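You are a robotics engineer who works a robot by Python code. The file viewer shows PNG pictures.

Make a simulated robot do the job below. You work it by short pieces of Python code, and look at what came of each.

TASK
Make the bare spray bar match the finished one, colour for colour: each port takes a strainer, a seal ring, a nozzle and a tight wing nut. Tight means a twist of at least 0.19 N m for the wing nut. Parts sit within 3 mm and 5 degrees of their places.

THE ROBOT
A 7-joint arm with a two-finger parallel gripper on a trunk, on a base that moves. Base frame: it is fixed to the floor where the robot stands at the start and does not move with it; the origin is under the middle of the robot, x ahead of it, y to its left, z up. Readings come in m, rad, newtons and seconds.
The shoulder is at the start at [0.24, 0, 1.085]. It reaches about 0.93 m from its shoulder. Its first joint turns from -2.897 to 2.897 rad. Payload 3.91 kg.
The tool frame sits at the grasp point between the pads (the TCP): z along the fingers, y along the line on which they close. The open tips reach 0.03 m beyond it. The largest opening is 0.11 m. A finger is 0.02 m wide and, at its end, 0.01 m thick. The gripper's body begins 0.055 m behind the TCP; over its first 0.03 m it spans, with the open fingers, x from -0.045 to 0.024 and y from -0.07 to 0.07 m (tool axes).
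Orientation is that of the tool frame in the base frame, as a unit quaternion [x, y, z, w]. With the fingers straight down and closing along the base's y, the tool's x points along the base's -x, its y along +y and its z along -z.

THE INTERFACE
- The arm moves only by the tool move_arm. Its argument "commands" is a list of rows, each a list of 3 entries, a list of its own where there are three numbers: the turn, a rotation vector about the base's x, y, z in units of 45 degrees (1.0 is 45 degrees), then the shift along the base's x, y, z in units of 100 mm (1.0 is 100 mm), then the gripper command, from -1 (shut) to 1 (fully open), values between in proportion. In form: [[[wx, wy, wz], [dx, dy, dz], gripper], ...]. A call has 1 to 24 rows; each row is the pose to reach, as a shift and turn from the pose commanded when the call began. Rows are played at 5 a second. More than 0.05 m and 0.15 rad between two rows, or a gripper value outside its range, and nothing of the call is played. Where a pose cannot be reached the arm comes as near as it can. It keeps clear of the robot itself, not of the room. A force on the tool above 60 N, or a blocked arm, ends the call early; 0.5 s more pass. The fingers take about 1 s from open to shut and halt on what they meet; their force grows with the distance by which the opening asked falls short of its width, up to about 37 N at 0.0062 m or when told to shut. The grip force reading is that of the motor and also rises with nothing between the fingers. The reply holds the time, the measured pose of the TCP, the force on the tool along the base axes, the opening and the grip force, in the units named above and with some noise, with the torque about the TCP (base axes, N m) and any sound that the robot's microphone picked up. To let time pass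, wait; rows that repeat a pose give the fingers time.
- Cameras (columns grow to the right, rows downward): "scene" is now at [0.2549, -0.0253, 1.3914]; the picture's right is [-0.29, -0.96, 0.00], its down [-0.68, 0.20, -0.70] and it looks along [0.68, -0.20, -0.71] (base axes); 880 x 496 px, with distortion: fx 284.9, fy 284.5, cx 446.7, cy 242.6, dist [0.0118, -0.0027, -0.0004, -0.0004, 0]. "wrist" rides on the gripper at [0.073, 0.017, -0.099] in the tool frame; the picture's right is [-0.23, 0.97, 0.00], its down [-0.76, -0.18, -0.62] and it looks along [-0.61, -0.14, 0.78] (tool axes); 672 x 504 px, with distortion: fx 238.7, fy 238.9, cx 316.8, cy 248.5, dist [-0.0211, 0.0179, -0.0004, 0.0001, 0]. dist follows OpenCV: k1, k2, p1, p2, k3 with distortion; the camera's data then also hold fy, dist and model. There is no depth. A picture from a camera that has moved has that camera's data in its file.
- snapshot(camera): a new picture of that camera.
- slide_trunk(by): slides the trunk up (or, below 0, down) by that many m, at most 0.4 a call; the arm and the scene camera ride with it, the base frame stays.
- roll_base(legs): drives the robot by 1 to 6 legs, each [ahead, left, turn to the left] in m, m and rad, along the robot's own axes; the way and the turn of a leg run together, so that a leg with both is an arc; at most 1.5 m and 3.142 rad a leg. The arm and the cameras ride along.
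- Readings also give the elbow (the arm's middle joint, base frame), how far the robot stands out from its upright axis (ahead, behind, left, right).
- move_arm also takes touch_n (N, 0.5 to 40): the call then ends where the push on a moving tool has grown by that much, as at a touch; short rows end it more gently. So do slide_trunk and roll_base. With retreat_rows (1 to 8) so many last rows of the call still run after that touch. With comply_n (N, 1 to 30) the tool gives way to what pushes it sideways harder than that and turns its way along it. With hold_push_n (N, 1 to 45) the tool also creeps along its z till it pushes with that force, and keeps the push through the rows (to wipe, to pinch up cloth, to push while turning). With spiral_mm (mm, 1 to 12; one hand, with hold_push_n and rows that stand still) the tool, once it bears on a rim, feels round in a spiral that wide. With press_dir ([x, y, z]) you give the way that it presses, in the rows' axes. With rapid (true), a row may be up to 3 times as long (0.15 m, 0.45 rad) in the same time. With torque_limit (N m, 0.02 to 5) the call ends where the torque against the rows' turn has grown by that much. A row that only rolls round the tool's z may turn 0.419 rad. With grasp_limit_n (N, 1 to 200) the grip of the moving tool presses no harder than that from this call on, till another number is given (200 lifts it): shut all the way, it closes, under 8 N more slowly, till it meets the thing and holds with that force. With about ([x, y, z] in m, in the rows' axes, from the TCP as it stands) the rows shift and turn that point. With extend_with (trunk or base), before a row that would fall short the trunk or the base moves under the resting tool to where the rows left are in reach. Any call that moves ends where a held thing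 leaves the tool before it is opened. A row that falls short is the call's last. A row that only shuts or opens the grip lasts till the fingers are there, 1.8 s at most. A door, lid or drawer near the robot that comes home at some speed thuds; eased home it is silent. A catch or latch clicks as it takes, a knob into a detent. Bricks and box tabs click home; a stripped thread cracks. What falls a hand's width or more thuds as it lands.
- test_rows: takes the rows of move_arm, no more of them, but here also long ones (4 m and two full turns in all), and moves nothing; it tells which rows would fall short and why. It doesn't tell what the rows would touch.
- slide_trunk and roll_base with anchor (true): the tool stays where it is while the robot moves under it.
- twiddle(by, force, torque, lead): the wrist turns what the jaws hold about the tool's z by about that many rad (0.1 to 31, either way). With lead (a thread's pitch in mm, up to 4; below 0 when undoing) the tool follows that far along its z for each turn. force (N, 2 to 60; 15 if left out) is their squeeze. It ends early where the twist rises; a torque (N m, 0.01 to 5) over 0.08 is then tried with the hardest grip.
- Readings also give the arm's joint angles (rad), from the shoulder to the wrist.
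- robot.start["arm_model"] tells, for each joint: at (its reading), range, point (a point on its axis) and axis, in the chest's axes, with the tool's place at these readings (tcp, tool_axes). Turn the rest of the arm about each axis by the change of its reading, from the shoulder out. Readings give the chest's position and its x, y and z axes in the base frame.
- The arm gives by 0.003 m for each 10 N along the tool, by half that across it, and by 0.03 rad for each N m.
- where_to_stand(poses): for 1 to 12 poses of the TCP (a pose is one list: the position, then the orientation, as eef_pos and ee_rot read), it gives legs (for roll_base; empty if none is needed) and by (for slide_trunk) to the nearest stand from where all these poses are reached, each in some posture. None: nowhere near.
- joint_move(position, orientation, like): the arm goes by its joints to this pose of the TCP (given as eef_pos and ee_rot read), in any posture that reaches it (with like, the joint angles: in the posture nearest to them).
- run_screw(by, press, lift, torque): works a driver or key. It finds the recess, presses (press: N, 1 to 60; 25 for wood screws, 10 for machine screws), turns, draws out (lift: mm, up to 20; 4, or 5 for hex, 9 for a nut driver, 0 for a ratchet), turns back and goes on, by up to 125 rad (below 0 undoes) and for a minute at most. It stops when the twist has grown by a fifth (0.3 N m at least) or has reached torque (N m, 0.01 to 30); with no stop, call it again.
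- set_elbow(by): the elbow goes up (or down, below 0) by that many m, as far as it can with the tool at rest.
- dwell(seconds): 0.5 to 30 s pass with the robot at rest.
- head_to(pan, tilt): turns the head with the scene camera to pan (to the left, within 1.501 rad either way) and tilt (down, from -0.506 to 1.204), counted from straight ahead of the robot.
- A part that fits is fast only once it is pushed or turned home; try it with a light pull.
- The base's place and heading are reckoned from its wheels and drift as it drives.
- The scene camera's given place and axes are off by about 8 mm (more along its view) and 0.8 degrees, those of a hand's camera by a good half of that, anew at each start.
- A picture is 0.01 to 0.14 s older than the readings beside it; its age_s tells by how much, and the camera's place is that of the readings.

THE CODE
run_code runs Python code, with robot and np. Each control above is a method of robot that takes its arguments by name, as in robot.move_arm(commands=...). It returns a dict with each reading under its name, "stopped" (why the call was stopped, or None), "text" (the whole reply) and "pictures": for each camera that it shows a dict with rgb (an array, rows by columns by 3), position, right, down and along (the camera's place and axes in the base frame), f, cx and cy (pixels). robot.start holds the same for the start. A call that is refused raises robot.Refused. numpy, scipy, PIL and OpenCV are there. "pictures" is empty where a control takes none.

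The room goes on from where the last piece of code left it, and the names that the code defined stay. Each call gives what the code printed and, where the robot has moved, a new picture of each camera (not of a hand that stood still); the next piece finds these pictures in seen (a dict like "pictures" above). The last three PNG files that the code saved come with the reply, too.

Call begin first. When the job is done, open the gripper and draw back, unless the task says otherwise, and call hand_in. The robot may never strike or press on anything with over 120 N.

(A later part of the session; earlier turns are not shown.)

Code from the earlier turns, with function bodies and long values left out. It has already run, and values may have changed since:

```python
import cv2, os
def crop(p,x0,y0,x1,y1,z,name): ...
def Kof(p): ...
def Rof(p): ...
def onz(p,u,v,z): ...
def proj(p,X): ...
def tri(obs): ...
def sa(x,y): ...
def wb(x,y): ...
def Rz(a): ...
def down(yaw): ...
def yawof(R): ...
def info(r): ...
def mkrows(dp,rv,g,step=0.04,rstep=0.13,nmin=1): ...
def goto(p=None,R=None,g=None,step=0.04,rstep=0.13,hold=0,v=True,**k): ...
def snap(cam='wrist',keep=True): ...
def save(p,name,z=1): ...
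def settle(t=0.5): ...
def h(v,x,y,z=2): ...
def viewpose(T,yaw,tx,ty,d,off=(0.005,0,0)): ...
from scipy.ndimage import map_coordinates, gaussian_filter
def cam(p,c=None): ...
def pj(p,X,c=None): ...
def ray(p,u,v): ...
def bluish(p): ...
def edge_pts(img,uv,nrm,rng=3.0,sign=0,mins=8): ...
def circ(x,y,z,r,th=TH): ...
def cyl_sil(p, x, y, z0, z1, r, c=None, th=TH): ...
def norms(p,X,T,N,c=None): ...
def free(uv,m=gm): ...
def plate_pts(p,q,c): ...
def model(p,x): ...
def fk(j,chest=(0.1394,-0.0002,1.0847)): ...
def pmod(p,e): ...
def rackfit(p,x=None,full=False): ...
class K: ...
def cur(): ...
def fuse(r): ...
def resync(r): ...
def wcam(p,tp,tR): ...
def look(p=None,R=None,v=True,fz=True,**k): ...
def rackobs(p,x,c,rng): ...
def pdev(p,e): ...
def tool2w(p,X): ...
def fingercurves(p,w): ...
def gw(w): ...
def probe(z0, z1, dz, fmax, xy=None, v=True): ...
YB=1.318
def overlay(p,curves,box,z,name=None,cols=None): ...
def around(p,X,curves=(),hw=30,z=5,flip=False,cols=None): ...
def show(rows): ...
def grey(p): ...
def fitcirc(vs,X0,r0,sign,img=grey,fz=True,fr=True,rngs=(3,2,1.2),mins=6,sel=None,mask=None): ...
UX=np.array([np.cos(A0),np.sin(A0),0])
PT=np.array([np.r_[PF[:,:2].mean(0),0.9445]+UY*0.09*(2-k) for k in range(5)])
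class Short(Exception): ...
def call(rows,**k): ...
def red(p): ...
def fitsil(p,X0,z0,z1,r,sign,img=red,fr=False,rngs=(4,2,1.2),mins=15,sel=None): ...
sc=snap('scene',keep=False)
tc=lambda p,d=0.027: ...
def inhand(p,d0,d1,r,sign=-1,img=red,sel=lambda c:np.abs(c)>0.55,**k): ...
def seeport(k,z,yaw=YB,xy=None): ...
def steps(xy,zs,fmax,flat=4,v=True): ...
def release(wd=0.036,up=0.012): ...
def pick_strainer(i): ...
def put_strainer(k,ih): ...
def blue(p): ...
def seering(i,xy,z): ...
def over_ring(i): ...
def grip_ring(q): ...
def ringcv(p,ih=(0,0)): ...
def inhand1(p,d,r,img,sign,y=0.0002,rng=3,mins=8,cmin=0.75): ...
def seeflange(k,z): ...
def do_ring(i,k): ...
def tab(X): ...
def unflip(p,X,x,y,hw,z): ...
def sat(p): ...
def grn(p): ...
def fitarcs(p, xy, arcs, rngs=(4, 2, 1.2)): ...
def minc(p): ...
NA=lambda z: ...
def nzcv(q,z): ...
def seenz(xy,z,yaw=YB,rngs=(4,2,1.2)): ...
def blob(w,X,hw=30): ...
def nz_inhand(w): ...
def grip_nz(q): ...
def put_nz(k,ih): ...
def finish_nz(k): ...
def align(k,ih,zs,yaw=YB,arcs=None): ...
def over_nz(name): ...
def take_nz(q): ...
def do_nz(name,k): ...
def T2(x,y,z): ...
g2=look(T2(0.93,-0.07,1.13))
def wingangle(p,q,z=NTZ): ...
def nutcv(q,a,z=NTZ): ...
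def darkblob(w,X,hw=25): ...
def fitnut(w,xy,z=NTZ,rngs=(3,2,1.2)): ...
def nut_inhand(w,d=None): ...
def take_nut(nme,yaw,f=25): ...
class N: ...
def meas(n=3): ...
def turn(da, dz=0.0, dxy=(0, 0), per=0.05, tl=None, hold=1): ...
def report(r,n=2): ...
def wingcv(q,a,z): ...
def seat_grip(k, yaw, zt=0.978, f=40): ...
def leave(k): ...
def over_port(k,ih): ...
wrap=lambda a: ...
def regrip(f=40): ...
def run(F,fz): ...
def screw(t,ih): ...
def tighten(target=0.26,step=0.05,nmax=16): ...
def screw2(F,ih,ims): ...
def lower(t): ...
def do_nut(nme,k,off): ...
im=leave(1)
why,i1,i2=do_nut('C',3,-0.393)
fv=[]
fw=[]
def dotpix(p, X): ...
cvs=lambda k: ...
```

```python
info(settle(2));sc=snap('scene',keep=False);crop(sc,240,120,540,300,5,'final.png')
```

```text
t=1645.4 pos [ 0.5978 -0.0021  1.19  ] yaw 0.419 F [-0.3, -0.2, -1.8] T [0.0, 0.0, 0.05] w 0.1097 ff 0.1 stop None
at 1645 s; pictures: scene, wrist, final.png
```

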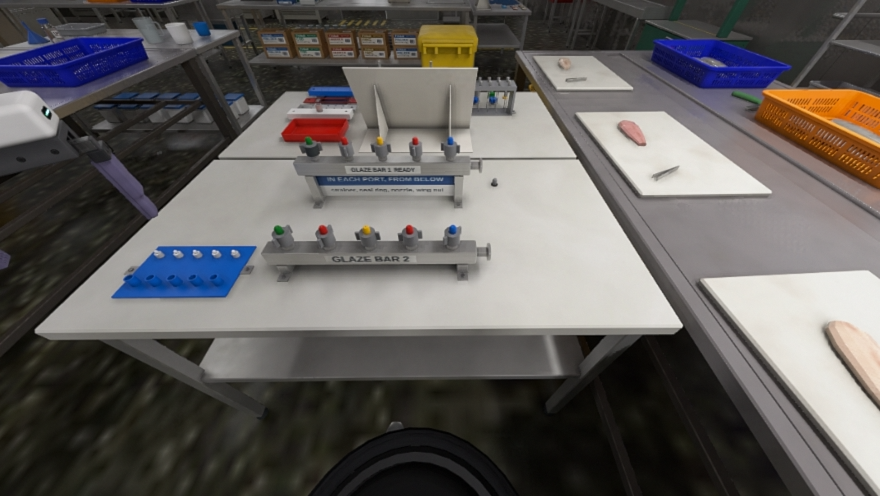

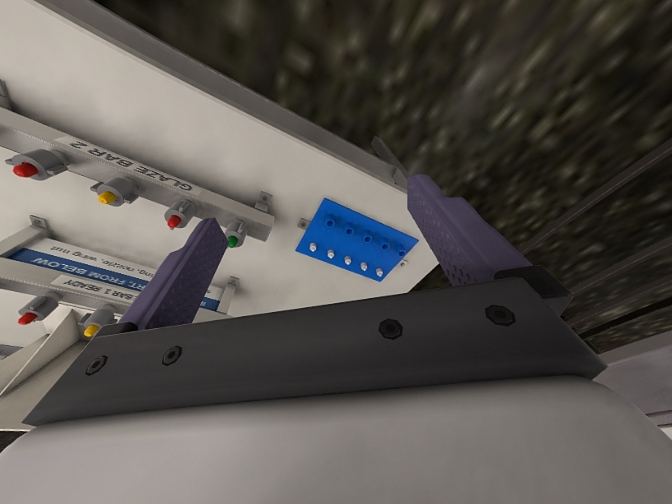

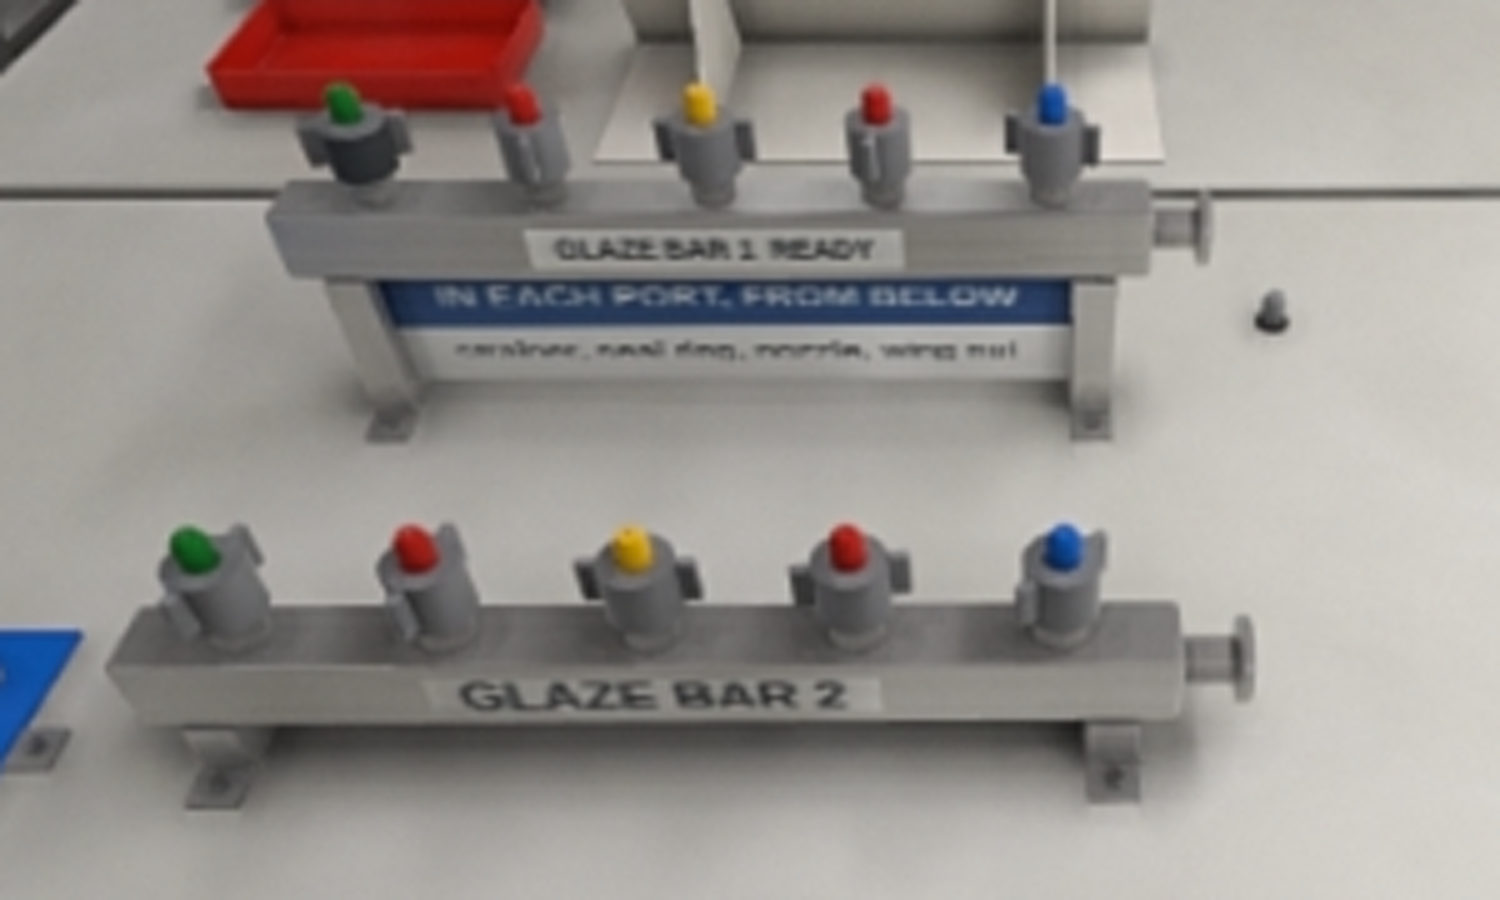

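Request:
hand_in()

```text
Handed in.
```

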